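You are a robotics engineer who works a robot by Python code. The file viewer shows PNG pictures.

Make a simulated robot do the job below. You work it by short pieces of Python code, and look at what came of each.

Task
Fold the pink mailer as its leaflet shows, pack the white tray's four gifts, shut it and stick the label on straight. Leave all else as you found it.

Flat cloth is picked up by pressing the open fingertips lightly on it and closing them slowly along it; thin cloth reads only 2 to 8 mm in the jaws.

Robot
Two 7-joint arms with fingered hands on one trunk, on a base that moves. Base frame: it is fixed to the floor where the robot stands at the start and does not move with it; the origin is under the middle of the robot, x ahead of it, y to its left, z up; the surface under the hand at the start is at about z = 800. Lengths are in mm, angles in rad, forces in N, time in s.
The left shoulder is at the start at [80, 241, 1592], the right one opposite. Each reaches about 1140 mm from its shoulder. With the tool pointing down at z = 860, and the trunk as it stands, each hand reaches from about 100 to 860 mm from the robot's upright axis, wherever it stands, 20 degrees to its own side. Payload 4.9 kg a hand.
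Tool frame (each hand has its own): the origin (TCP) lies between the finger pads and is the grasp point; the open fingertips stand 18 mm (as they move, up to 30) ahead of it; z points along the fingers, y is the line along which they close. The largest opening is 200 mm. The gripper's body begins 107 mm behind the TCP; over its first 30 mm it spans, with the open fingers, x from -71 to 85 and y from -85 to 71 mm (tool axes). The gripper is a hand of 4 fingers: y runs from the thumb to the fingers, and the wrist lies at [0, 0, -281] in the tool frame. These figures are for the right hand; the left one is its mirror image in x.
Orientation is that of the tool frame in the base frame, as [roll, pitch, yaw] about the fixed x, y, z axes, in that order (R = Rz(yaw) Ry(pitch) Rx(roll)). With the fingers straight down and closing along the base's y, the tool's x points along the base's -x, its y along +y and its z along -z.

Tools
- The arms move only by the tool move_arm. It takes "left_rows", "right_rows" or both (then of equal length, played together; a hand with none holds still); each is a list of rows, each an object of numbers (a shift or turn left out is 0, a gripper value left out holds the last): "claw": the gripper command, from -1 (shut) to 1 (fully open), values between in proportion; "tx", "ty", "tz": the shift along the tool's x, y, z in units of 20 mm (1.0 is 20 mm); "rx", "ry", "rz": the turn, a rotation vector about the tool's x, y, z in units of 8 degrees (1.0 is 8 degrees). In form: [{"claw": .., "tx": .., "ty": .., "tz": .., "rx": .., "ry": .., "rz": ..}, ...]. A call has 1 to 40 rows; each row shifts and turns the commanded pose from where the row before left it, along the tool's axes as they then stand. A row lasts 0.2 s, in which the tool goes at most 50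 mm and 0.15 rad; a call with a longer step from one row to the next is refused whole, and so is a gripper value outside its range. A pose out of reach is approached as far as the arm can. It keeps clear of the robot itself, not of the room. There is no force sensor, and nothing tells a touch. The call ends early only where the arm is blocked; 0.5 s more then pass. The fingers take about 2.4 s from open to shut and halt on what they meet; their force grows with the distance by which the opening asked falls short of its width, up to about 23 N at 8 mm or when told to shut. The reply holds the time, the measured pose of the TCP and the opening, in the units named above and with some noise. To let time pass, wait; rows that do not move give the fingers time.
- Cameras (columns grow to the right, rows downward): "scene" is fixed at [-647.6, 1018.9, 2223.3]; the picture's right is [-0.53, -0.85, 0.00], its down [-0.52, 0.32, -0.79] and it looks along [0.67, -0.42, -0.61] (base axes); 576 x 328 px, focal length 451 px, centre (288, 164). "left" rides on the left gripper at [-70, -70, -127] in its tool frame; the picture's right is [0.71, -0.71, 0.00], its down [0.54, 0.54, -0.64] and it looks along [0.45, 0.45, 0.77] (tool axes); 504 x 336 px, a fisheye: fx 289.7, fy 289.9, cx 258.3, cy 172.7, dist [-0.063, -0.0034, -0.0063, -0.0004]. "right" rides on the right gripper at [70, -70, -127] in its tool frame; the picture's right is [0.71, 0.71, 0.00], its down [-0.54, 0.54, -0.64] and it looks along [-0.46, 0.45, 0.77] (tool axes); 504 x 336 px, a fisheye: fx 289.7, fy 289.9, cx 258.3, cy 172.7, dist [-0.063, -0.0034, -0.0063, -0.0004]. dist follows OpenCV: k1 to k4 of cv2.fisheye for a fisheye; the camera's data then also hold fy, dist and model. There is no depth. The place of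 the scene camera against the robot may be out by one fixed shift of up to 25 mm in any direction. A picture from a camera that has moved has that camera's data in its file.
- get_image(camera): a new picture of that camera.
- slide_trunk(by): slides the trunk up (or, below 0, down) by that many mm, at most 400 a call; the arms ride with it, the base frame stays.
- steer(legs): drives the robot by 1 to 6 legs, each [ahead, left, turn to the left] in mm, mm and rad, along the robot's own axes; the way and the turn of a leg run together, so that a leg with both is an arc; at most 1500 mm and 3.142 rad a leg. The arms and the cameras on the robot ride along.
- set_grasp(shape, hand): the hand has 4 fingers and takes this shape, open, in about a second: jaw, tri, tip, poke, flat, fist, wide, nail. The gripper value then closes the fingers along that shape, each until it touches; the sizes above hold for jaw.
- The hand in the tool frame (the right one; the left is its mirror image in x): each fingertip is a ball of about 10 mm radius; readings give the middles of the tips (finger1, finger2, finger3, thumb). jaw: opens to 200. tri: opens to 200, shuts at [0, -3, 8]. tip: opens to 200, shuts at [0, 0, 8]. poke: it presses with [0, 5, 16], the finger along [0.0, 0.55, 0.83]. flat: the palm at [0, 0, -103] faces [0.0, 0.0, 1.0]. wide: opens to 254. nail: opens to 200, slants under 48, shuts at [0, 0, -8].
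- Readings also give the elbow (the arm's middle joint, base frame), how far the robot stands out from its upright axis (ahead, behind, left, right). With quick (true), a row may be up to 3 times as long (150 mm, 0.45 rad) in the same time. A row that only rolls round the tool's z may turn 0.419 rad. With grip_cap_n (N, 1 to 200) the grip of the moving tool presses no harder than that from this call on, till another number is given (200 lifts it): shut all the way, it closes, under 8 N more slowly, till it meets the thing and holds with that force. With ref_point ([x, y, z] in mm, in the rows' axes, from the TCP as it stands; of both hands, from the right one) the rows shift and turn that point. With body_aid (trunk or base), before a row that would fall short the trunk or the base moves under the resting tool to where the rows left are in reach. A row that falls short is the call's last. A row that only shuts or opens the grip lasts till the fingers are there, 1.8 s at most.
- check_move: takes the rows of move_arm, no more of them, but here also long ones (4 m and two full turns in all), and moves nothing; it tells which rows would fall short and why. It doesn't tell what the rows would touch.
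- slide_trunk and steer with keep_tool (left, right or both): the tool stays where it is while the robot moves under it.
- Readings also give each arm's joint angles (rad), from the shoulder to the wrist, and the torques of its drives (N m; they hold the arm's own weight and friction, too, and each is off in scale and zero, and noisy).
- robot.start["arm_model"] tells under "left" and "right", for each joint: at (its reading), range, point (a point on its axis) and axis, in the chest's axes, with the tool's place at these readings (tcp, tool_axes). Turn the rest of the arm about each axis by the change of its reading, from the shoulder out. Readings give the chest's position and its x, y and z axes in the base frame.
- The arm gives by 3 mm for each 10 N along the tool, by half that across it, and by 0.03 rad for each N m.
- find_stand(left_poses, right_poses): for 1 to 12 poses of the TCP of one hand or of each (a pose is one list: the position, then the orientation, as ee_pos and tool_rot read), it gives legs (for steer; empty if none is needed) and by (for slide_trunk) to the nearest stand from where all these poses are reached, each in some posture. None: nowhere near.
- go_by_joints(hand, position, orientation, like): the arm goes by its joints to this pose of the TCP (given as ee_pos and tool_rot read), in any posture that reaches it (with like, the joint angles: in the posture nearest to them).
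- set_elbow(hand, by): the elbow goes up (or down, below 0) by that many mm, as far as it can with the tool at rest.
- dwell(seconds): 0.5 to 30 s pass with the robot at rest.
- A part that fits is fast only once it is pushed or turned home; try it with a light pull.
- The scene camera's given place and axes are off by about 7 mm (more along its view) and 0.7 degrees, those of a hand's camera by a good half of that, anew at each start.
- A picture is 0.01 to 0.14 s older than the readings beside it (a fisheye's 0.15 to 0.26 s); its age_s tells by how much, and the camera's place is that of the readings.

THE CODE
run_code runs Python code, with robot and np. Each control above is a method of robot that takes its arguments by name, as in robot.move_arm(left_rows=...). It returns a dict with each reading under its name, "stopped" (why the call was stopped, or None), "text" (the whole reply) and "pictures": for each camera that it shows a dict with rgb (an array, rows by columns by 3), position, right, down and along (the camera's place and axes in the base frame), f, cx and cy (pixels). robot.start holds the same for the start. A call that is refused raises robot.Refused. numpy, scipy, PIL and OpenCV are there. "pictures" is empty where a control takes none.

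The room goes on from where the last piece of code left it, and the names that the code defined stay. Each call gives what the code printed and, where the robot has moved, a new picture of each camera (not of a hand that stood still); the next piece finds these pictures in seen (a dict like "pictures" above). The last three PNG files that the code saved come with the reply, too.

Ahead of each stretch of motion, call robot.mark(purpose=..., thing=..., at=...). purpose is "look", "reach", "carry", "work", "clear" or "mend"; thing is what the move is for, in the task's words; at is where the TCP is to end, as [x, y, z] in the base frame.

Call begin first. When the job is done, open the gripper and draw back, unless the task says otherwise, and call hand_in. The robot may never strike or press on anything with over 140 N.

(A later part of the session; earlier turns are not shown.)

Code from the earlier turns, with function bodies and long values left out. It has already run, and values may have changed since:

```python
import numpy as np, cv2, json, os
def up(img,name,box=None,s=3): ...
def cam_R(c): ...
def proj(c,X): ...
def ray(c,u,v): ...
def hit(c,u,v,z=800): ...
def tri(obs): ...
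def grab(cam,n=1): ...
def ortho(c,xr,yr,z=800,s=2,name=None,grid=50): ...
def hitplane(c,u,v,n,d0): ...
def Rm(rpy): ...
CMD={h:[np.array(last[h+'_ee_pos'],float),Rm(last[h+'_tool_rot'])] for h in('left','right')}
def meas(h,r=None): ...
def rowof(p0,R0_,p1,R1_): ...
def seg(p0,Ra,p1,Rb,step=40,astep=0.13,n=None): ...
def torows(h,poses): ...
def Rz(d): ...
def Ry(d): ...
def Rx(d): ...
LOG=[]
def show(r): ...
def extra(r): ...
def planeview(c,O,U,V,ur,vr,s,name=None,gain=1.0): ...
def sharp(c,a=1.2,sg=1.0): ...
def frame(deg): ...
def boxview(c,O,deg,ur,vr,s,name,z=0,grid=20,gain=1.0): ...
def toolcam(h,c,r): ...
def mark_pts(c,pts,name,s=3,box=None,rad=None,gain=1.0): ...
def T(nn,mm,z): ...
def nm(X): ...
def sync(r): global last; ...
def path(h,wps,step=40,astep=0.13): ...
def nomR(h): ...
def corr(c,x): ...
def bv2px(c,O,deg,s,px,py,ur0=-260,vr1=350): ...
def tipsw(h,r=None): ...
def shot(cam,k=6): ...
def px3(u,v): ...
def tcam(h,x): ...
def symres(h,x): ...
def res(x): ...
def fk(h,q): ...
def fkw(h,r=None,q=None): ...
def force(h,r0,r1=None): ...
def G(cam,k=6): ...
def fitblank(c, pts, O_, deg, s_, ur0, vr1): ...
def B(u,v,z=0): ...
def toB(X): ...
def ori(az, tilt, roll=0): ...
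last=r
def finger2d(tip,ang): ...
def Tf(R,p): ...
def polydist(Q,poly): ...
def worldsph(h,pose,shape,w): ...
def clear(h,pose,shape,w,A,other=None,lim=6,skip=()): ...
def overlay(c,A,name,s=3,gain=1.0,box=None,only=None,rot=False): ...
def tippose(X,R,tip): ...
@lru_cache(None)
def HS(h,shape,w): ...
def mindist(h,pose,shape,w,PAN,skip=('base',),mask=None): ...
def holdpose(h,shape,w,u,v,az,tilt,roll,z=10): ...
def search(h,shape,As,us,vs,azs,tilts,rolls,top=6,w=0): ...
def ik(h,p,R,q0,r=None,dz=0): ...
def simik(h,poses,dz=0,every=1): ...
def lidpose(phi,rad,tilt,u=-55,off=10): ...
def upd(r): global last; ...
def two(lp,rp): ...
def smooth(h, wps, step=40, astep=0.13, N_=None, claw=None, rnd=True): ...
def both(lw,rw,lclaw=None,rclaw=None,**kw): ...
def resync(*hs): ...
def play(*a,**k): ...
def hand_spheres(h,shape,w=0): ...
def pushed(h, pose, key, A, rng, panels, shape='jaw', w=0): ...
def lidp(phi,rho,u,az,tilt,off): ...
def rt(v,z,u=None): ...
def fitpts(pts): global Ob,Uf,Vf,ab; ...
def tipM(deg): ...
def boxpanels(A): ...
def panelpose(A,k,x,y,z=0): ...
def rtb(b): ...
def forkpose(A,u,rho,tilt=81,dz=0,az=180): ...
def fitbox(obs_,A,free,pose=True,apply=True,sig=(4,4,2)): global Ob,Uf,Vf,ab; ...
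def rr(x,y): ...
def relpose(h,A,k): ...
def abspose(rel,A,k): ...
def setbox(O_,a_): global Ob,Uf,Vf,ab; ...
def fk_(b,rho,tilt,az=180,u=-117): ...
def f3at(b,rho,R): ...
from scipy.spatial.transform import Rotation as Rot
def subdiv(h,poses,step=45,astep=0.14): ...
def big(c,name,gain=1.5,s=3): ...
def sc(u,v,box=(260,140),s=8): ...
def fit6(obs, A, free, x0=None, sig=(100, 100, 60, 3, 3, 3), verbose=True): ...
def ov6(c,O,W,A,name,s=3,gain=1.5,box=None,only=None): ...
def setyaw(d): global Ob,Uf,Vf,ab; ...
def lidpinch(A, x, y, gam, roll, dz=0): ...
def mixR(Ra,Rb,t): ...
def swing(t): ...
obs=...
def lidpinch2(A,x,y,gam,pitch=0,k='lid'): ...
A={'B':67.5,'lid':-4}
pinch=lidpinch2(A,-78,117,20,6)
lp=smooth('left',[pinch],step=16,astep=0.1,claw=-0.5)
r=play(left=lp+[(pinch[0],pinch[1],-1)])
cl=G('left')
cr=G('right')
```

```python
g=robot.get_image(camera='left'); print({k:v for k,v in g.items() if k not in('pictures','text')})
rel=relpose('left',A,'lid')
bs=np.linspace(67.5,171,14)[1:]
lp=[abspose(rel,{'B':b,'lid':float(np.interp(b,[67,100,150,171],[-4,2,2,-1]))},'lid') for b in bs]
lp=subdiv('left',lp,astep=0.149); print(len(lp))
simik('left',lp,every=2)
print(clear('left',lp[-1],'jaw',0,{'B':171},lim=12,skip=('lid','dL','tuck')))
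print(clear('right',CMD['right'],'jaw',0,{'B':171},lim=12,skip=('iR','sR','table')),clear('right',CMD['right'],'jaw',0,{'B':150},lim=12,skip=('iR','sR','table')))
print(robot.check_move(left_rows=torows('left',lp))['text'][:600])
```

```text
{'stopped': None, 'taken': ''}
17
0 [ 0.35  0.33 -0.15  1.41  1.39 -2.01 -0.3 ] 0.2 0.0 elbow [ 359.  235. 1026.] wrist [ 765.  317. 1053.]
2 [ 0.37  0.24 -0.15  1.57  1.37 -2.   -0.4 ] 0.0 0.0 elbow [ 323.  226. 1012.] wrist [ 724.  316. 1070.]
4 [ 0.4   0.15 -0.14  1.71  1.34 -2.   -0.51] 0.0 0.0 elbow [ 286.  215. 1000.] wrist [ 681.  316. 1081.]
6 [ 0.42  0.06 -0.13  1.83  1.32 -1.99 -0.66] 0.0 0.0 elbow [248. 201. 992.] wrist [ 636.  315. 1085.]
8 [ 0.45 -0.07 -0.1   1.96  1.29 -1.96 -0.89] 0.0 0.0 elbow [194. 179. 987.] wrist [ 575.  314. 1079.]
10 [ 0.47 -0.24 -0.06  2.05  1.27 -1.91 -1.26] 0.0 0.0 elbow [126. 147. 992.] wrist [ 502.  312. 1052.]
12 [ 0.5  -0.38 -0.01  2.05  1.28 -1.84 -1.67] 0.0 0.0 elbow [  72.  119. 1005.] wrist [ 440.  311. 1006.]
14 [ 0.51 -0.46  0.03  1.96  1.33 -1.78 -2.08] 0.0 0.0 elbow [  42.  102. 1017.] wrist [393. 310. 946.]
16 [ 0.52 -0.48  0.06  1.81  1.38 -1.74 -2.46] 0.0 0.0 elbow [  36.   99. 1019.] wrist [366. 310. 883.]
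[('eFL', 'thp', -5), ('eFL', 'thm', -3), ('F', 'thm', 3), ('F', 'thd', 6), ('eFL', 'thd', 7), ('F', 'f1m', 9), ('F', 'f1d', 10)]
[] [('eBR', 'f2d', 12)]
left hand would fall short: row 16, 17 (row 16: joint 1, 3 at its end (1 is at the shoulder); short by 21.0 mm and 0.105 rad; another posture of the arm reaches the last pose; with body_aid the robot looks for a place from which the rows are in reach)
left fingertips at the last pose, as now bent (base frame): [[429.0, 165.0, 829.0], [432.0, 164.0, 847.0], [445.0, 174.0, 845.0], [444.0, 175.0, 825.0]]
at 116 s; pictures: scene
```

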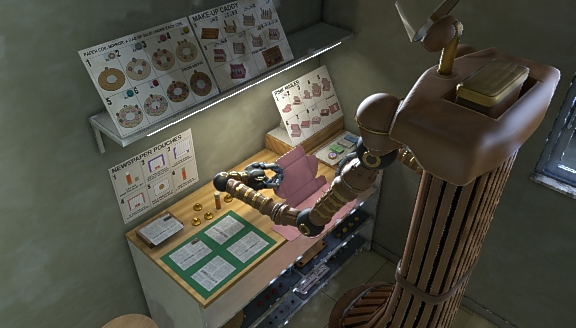

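```python
am=robot.start['arm_model']['left']
print([j['range'] for j in am['joints']] if 'joints' in am else am)
def chk(left=None,right=None):
    a={}
    if left: a['left_rows']=torows('left',left)
    if right: a['right_rows']=torows('right',right)
    return robot.check_move(**a)['text']
for bmax in (160,165,168):
    bs=np.linspace(67.5,bmax,16)[1:]
    l_=[abspose(rel,{'B':b,'lid':float(np.interp(b,[67,100,150,171],[-4,2,2,-1]))},'lid') for b in bs]
    print(bmax,chk(l_)[:300])
```

```text
{'at': [0.24417, 0.29287, 0.08692, 1.70903, -0.02653, -1.9977, 1.23238], 'range': [[-1.8675, 1.8675], [-1.15192, 2.16421], [-2.56563, 2.56563], [0.03491, 2.56563], [-2.86234, 2.86234], [-2.00713, 2.00713], [-3.00197, 3.00197]], 'point': [[73.1, 240.0, 110.9], [73.6, 240.0, 0.6], [111.7, 249.5, -127.7], [237.9, 284.5, -415.0], [367.8, 329.1, -397.0], [608.0, 413.8, -279.0], [608.5, 413.8, -349.0]], 'axis': [[-0.004, -0.0006, 1.0], [0.2417, -0.9704, 0.0004], [-0.2839, -0.0703, 0.9563], [0.3213, -0.9466, 0.0258], [-0.8557, -0.3019, -0.4203], [0.332, -0.9433, 0.0018], [-0.007, -0.0006, 1.0]], 'slides': [False, False, False, False, False, False, False], 'tcp': [609.9, 414.0, -559.8], 'tool_axes': [[-1.0, 0.0, -0.007], [0.0, 1.0, 0.0006], [0.007, 0.0006, -1.0]]}
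160 left hand would fall short: row 15 (row 15: joint 1, 3 at its end (1 is at the shoulder); short by 13.0 mm and 0.07 rad; another posture of the arm reaches the last pose; with body_aid the robot looks for a place from which the rows are in reach)
left fingertips at the last pose, as now bent (base f
165 left hand would fall short: row 14, 15 (row 14: joint 1, 3 at its end (1 is at the shoulder); short by 8.0 mm and 0.035 rad; another posture of the arm reaches the last pose; with body_aid the robot looks for a place from which the rows are in reach)
left fingertips at the last pose, as now bent (ba
168 left hand would fall short: row 14, 15 (row 14: joint 1, 3 at its end (1 is at the shoulder); short by 16.0 mm and 0.087 rad; another posture of the arm reaches the last pose; with body_aid the robot looks for a place from which the rows are in reach)
left fingertips at the last pose, as now bent (b
at 116 s; pictures: scene
```

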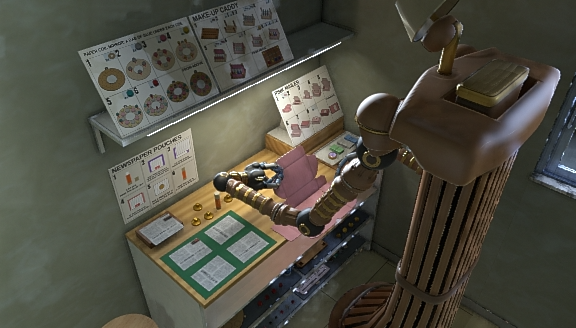

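```python
lidk=lambda b:float(np.interp(b,[67,100,150,171],[-4,2,2,-1]))
lp=[abspose(rel,{'B':b,'lid':lidk(b)},'lid') for b in np.linspace(67.5,128,10)[1:]]
lp=subdiv('left',lp,astep=0.149); print(len(lp))
robot.mark(purpose='work',thing='pink mailer: back wall',at=[float(x) for x in lp[-1][0]])
r=play(left=lp)
print(r['left_fingertips'],nm(r['left_elbow']))
A={'B':128,'lid':2}
cl=G('left'); cr=G('right'); overlay(cl,A,'l.png',2,2); overlay(cr,A,'r.png',2,1.5)
lp=[abspose(rel,{'B':b,'lid':lidk(b)},'lid') for b in np.linspace(128,171,7)[1:]]
print(chk(lp)[:300])
```

```text
9
  >> left joints allow a turn about the tool's z of: [1.571, -4.363]
left [500.2 185.2 949.7] err [ 0.1 -1.1  3.4] [0.2 0.2 0.4] w 38.0 jaw q [ 0.51 -0.28 -0.07  2.07  1.26 -1.89 -1.37]
right [646.8 -77.7 824.3] err [ 1.9 -1.   1.7] [-0.  -0.3 -0.1] w 0.1 jaw q [-0.48 -0.4   0.48  2.12  0.62 -1.25 -1.53]
t 117.9 stopped None
[[-11.0, -2.4, -1.3], [-0.4, 11.0, -2.0], [12.4, 1.1, -1.3], [0.8, -13.9, -0.6]] [110.9 135.6 996.8]
every row is in reach
left fingertips at the last pose, as now bent (base frame): [[430.0, 165.0, 830.0], [432.0, 165.0, 846.0], [445.0, 174.0, 845.0], [443.0, 174.0, 826.0]]
at 118 s; pictures: scene, left, l.png, r.png
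```

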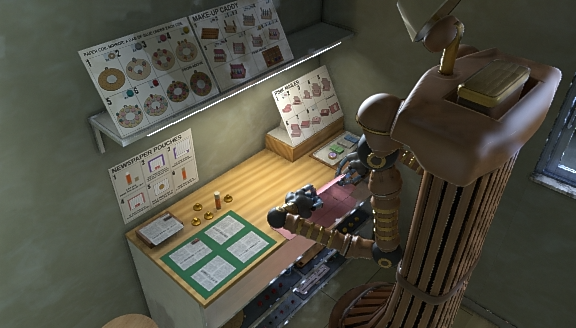

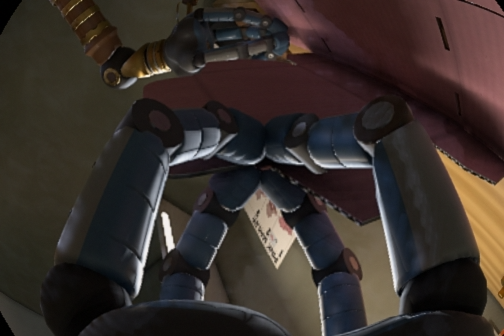

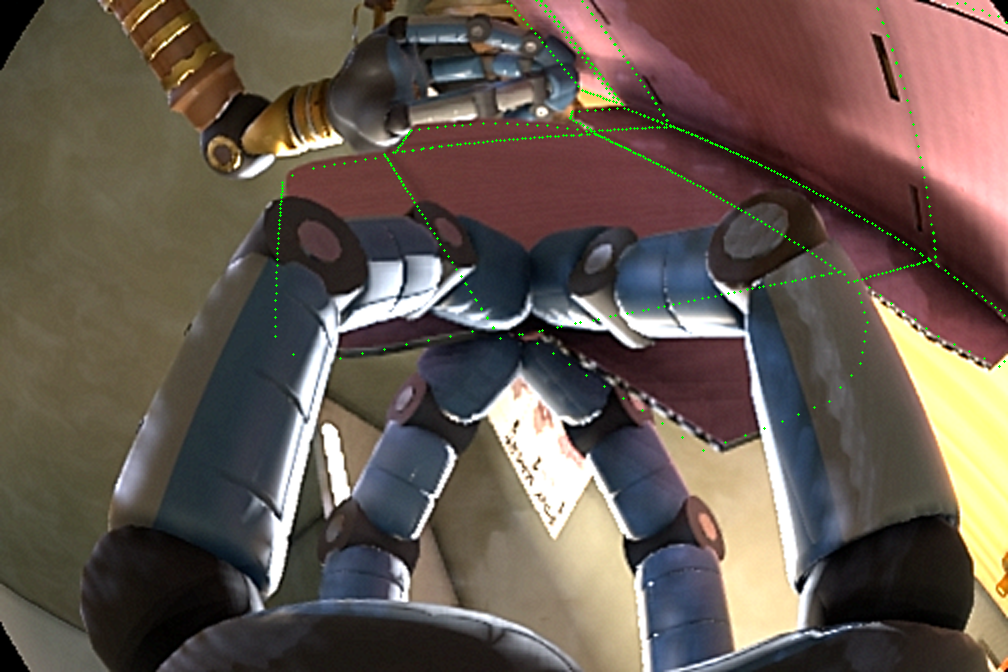

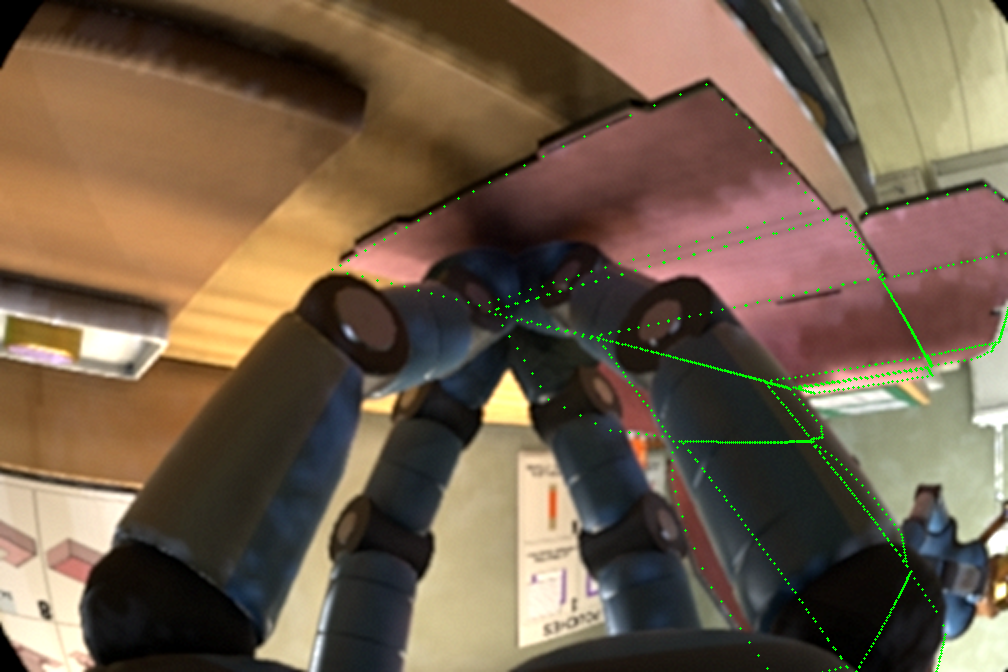

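```python
r=play(left=lp)
A={'B':171,'lid':-1}
cs=G('scene');cl=G('left'); cr=G('right'); overlay(cl,A,'l.png',3,2); overlay(cr,A,'r.png',3,1.5); overlay(cs,A,'s.png',8,1.1,(260,140,400,270))
lp=[abspose(rel,{'B':b,'lid':0},'lid') for b in np.linspace(171,86,12)[1:]]
print(chk(lp)[:300])
```

```text
>> left joints allow a turn about the tool's z of: [0.524, -2.618]
left [438.2 165.7 839.5] err [ 1.4 -2.3  3.8] [ 0.2 -0.4 -0. ] w 36.9 jaw q [ 0.16 -0.5   0.22  1.81  1.52 -1.56 -2.44]
right [644.7 -75.9 825.7] err [-0.2  0.8  3.1] [ 0.1 -0.2 -0. ] w 0.1 jaw q [-0.48 -0.4   0.47  2.12  0.62 -1.25 -1.53]
t 120.4 stopped None
every row is in reach
left fingertips at the last pose, as now bent (base frame): [[617.0, 219.0, 994.0], [635.0, 222.0, 994.0], [636.0, 227.0, 980.0], [615.0, 223.0, 979.0]]
at 121 s; pictures: scene, left, l.png, r.png, s.png
```

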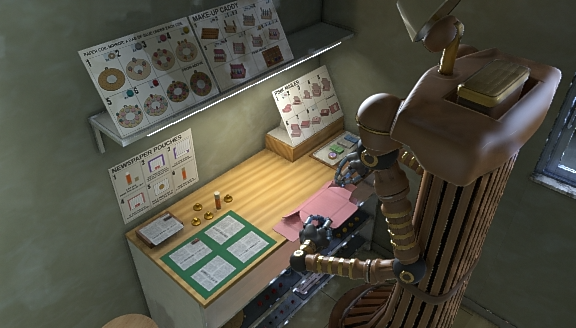

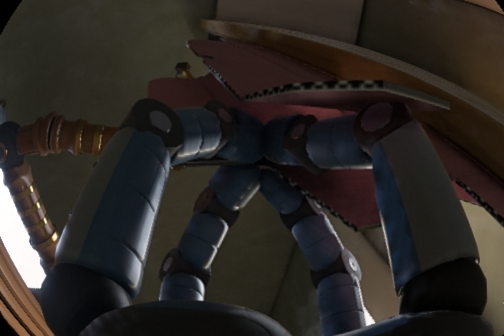

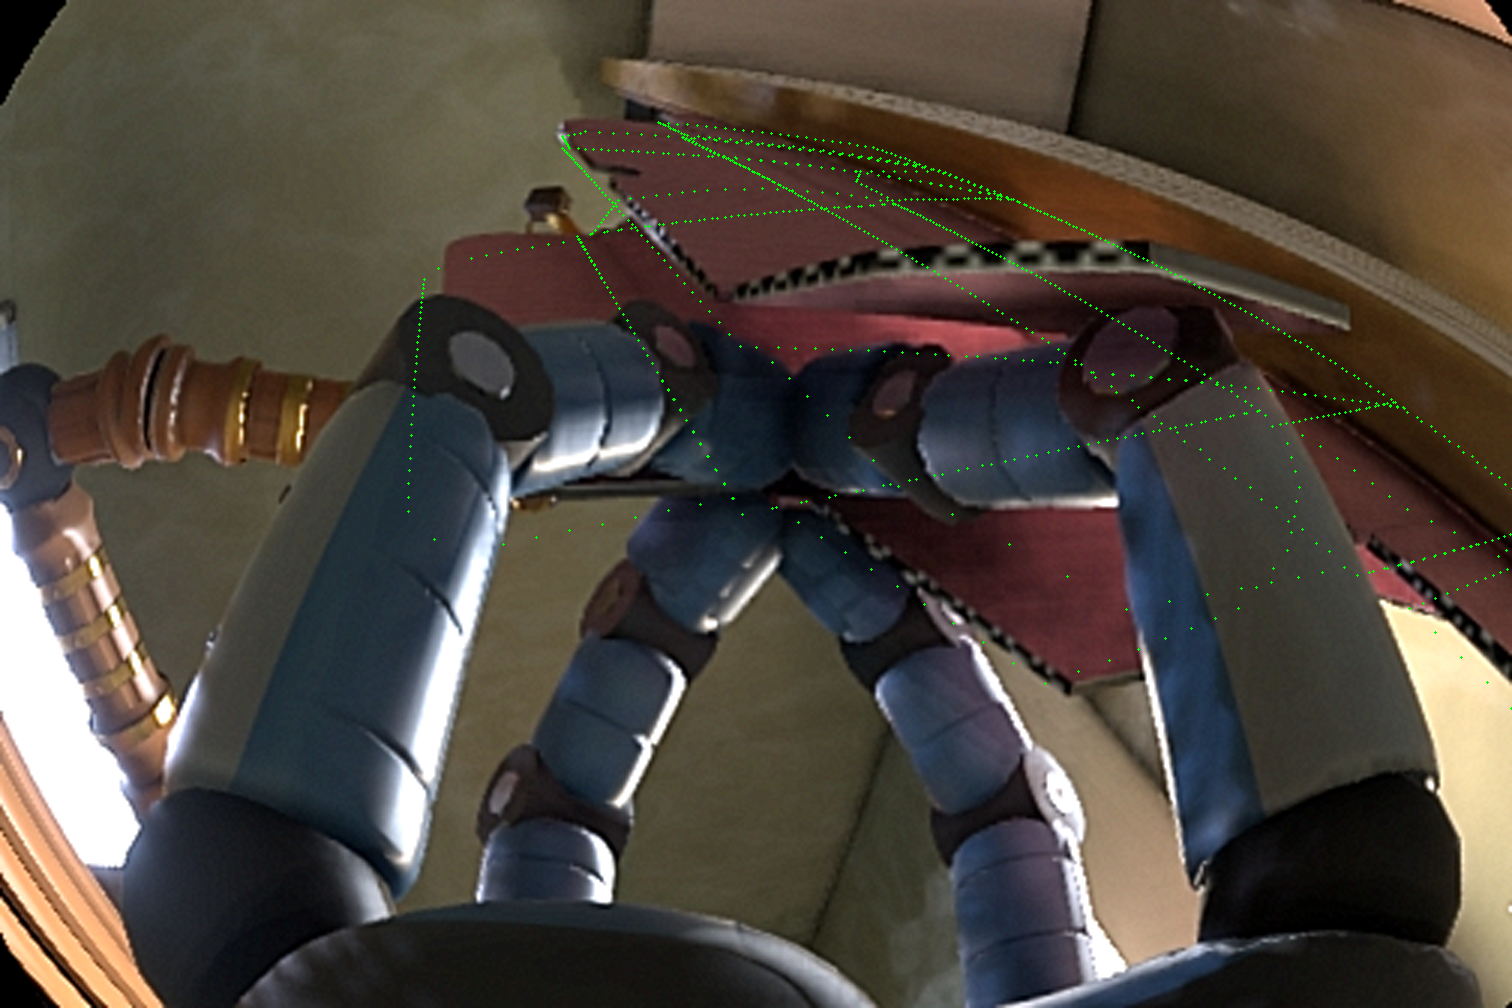

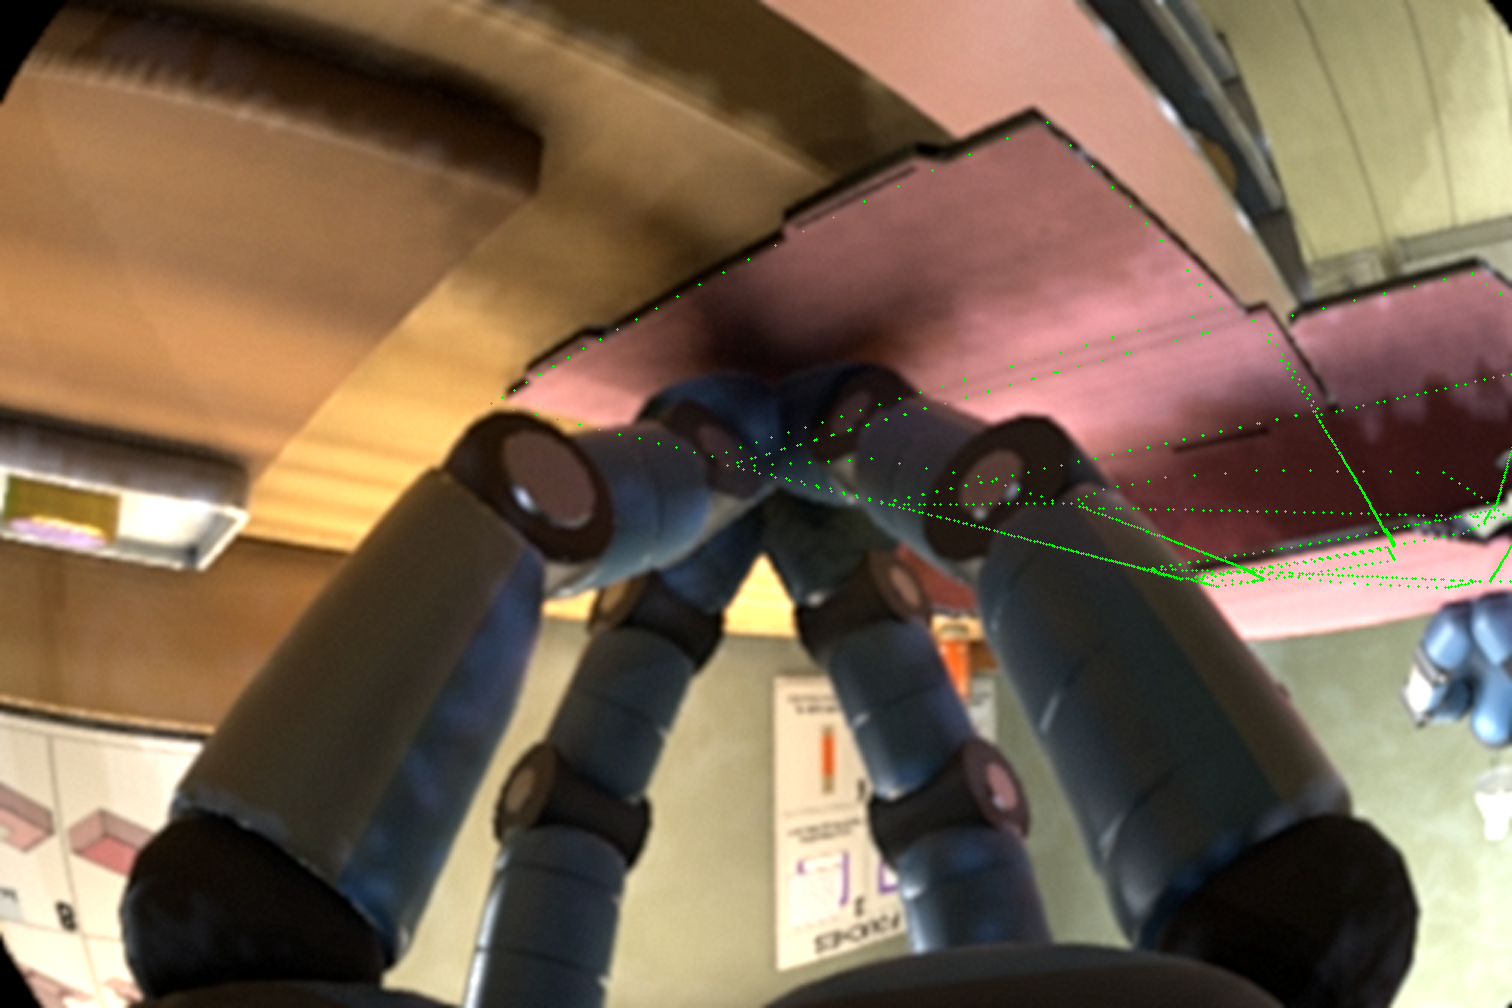

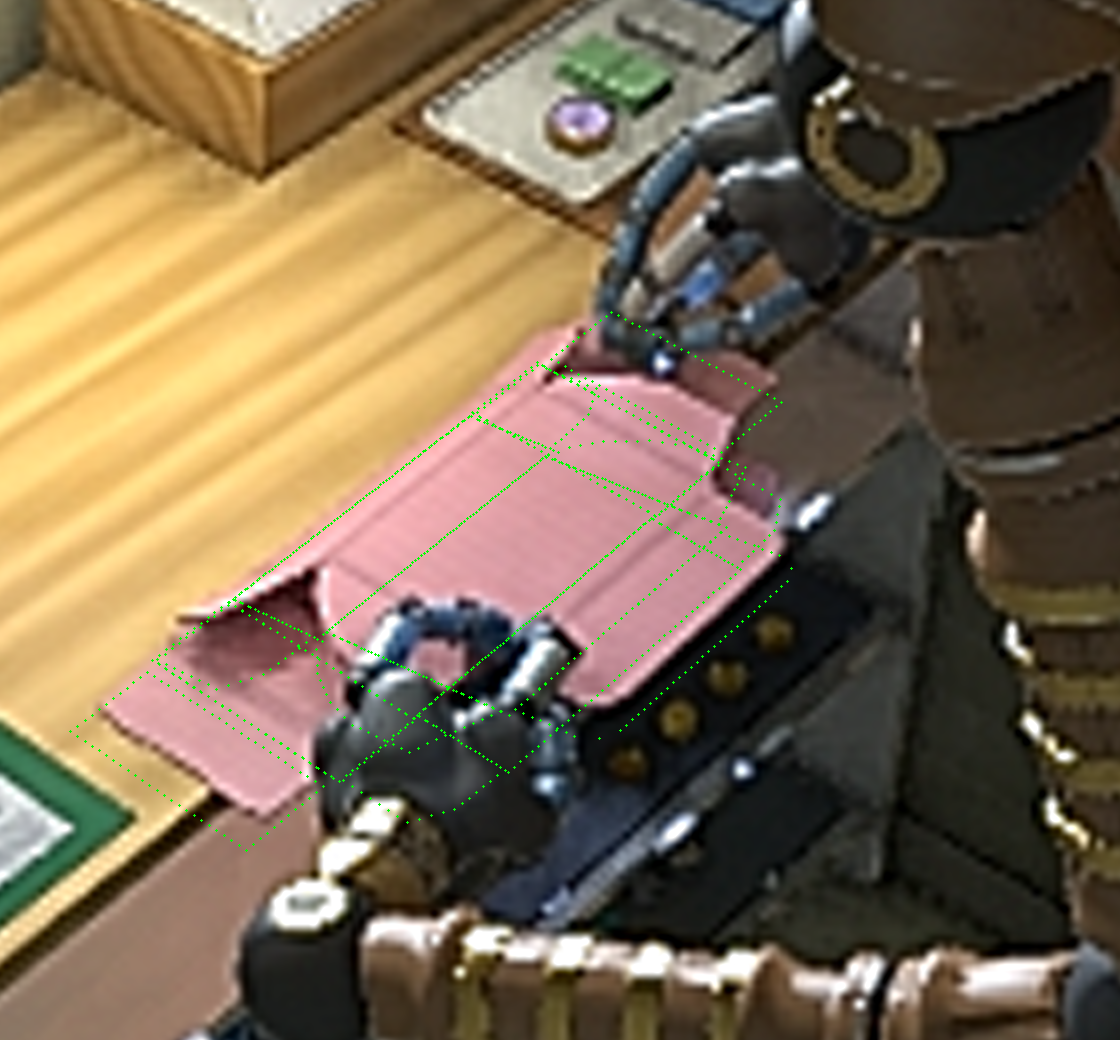

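```python
for b,l in((150,28),(155,21)):
    overlay(cl,{'B':b,'lid':l},f'l{b}.png',3,2.2,only=('B','lid','eBL','dL','tuck'))
overlay(cr,{'B':152,'lid':25},'r.png',3,1.5,only=('B','lid','eBR','dR','tuck'))
```

```text
at 121 s; pictures: l150.png, l155.png, r.png
```

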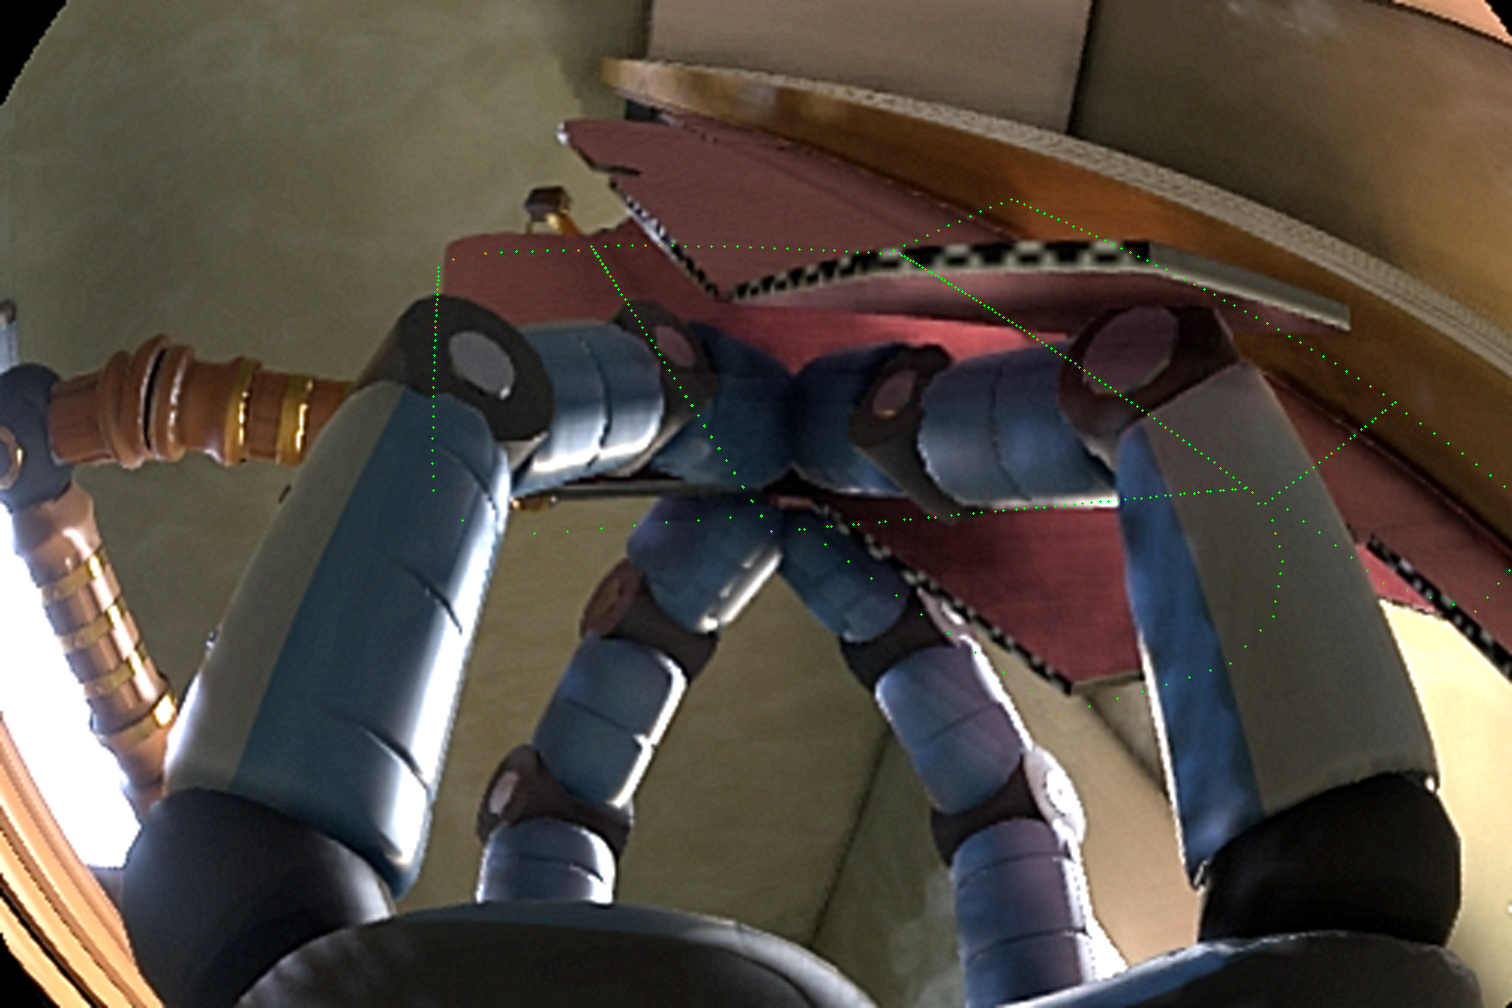

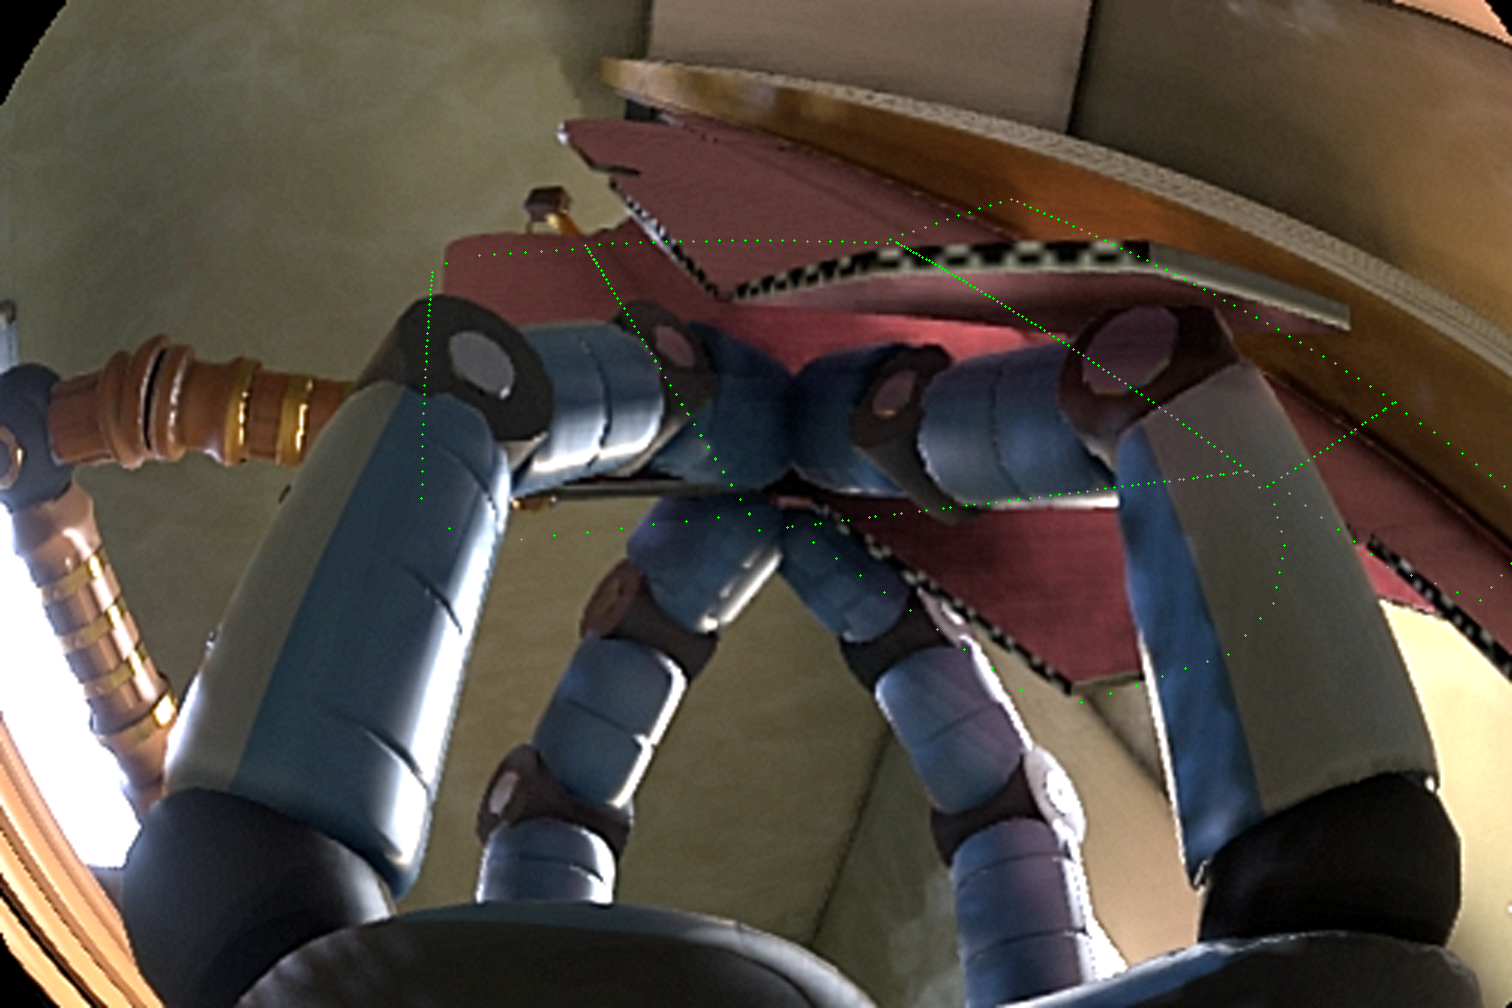

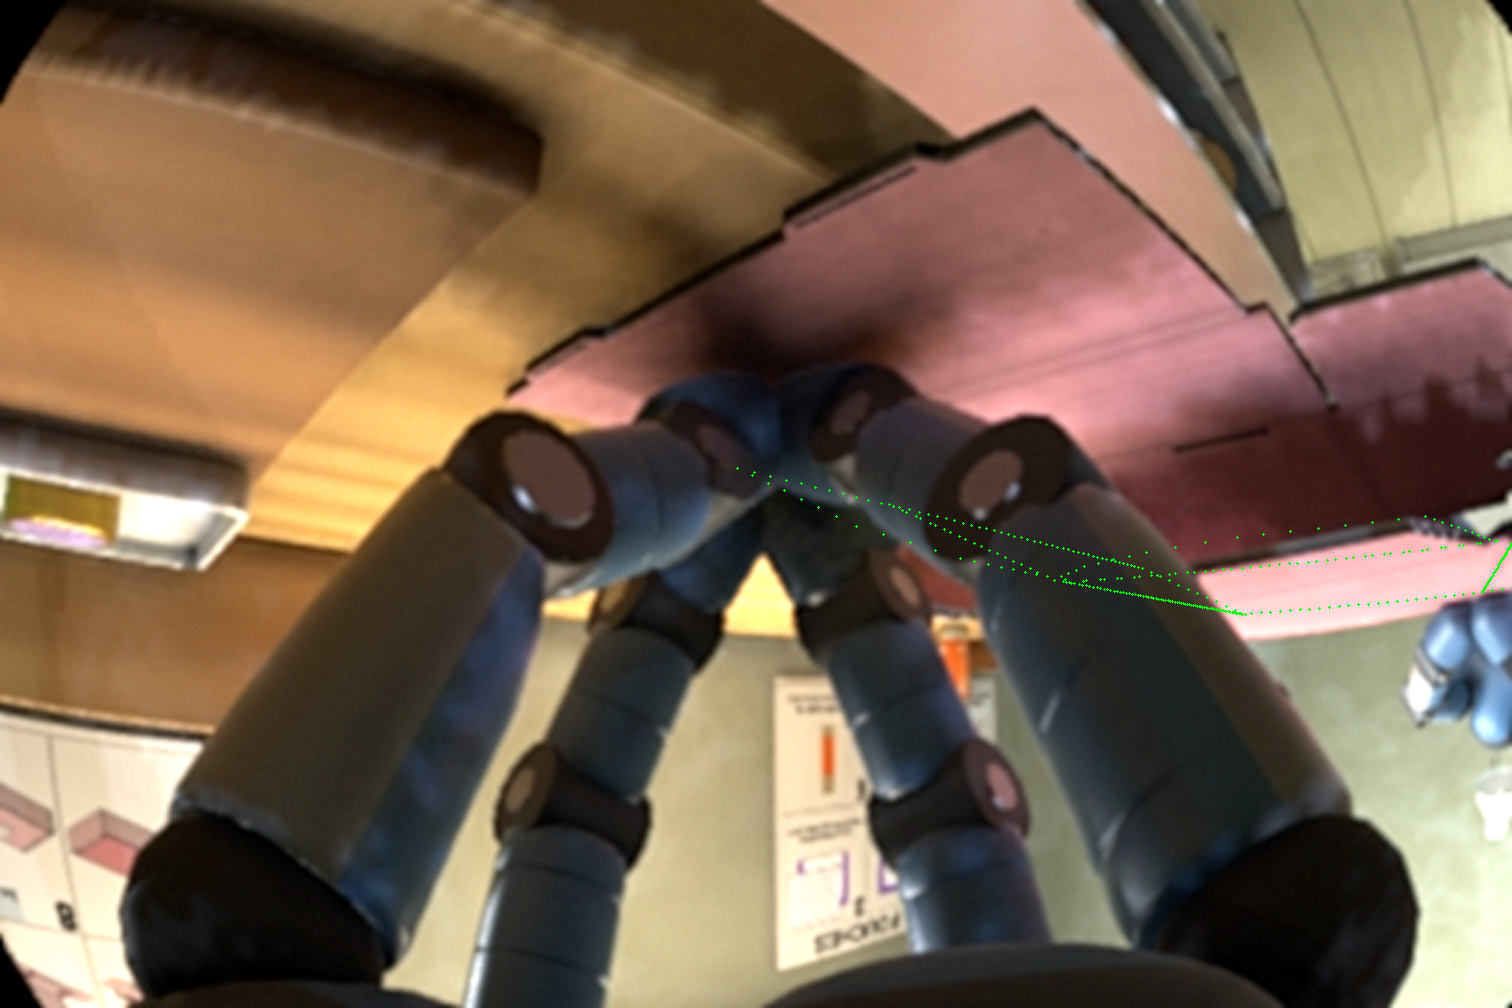

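```python
As=[{'B':b,'lid':l,'F':f} for (b,l) in((72,22),(80,20)) for f in(60,90,115,140)]
search('right','jaw',As,[40,60],[10,20,30],[-20,-10,0,10],[35,45,55],[45,135],top=10)
print(toB(CMD['right'][0]).round(1))
for x in [(50,20,-10,45,45),(50,20,0,45,45),(50,20,-10,45,135)]:
    hp=holdpose('right','jaw',0,*x); print(x); simik('right',seg(*CMD['right'],*hp,n=6),every=6)
```

```text
jaw [{'B': 72, 'lid': 22, 'F': 60}, {'B': 72, 'lid': 22, 'F': 90}, {'B': 72, 'lid': 22, 'F': 115}, {'B': 72, 'lid': 22, 'F': 140}, {'B': 80, 'lid': 20, 'F': 60}, {'B': 80, 'lid': 20, 'F': 90}, {'B': 80, 'lid': 20, 'F': 115}, {'B': 80, 'lid': 20, 'F': 140}]
    (np.float64(-9.2), (60, 30, -10, 55, 45))
    (np.float64(-9.2), (60, 30, -10, 55, 135))
    (np.float64(-9.3), (40, 30, -20, 35, 45))
    (np.float64(-9.3), (60, 30, -20, 35, 45))
    (np.float64(-9.3), (60, 30, -20, 35, 135))
    (np.float64(-9.7), (60, 20, 0, 55, 45))
    (np.float64(-9.7), (60, 20, 0, 55, 135))
    (np.float64(-10.1), (40, 30, -10, 55, 45))
    (np.float64(-10.1), (40, 30, -10, 55, 135))
    (np.float64(-10.3), (60, 20, -10, 45, 45))
[206.3  19.1  19.6]
(50, 20, -10, 45, 45)
0 [-0.51 -0.37  0.48  2.09  0.67 -1.28 -1.61] 0.0 0.0 elbow [  75. -383. 1006.] wrist [ 487. -355. 1042.]
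5 [-0.66 -0.18  0.52  1.91  0.83 -1.49 -2.  ] 0.0 0.0 elbow [ 157. -346.  989.] wrist [ 566. -285. 1025.]
(50, 20, 0, 45, 45)
0 [-0.52 -0.36  0.5   2.08  0.69 -1.3  -1.64] 0.0 0.0 elbow [  79. -382. 1004.] wrist [ 492. -358. 1042.]
5 [-0.68 -0.09  0.59  1.83  0.83 -1.65 -2.17] 0.0 0.0 elbow [ 189. -324.  987.] wrist [ 601. -288. 1025.]
(50, 20, -10, 45, 135)
0 [-0.56 -0.42  0.51  2.09  0.71 -1.19 -1.87] 0.0 0.0 elbow [  64. -398. 1012.] wrist [ 476. -359. 1033.]
5 [-1.87 -0.87  0.99  1.91  1.19 -0.71 -3.  ] 21.0 5.2 elbow [ 304. -608. 1131.] wrist [ 566. -303. 1025.]
at 121 s; pictures: none, as the robot has not moved
```

```python
lp=[abspose(rel,{'B':b,'lid':float(np.interp(b,[74,130,171],[10,6,-1]))},'lid') for b in np.linspace(171,74,13)[1:]]
lp=subdiv('left',lp,astep=0.149); print(len(lp)); print(chk(lp)[:200])
robot.mark(purpose='work',thing='pink mailer: back wall upright',at=[float(x) for x in lp[-1][0]])
r=play(left=lp+[(lp[-1][0],lp[-1][1],-0.3)])
A={'B':74,'lid':10}
cs=G('scene');cl=G('left'); cr=G('right'); overlay(cl,A,'l.png',3,2); overlay(cr,A,'r.png',3,1.5); overlay(cs,A,'s.png',8,1.1,(260,140,400,270))
```

```text
12
every row is in reach
left fingertips at the last pose, as now bent (base frame): [[633.0, 224.0, 992.0], [651.0, 227.0, 991.0], [652.0, 232.0, 977.0], [631.0, 228.0, 977.0]]
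  >> left joints allow a turn about the tool's z of: [2.443, -3.491]
left [641.6 226.5 984.9] err [ 0.5 -0.4  1.7] [ 0.3 -0.1  0. ] w 69.9 jaw q [ 0.27  0.21 -0.01  1.64  1.32 -2.01 -0.49]
right [644.8 -75.8 825.8] err [-0.1  0.9  3.2] [ 0.1 -0.2  0.1] w 0.1 jaw q [-0.48 -0.4   0.47  2.12  0.62 -1.25 -1.53]
t 124.7 stopped None
at 125 s; pictures: scene, left, l.png, r.png, s.png
```

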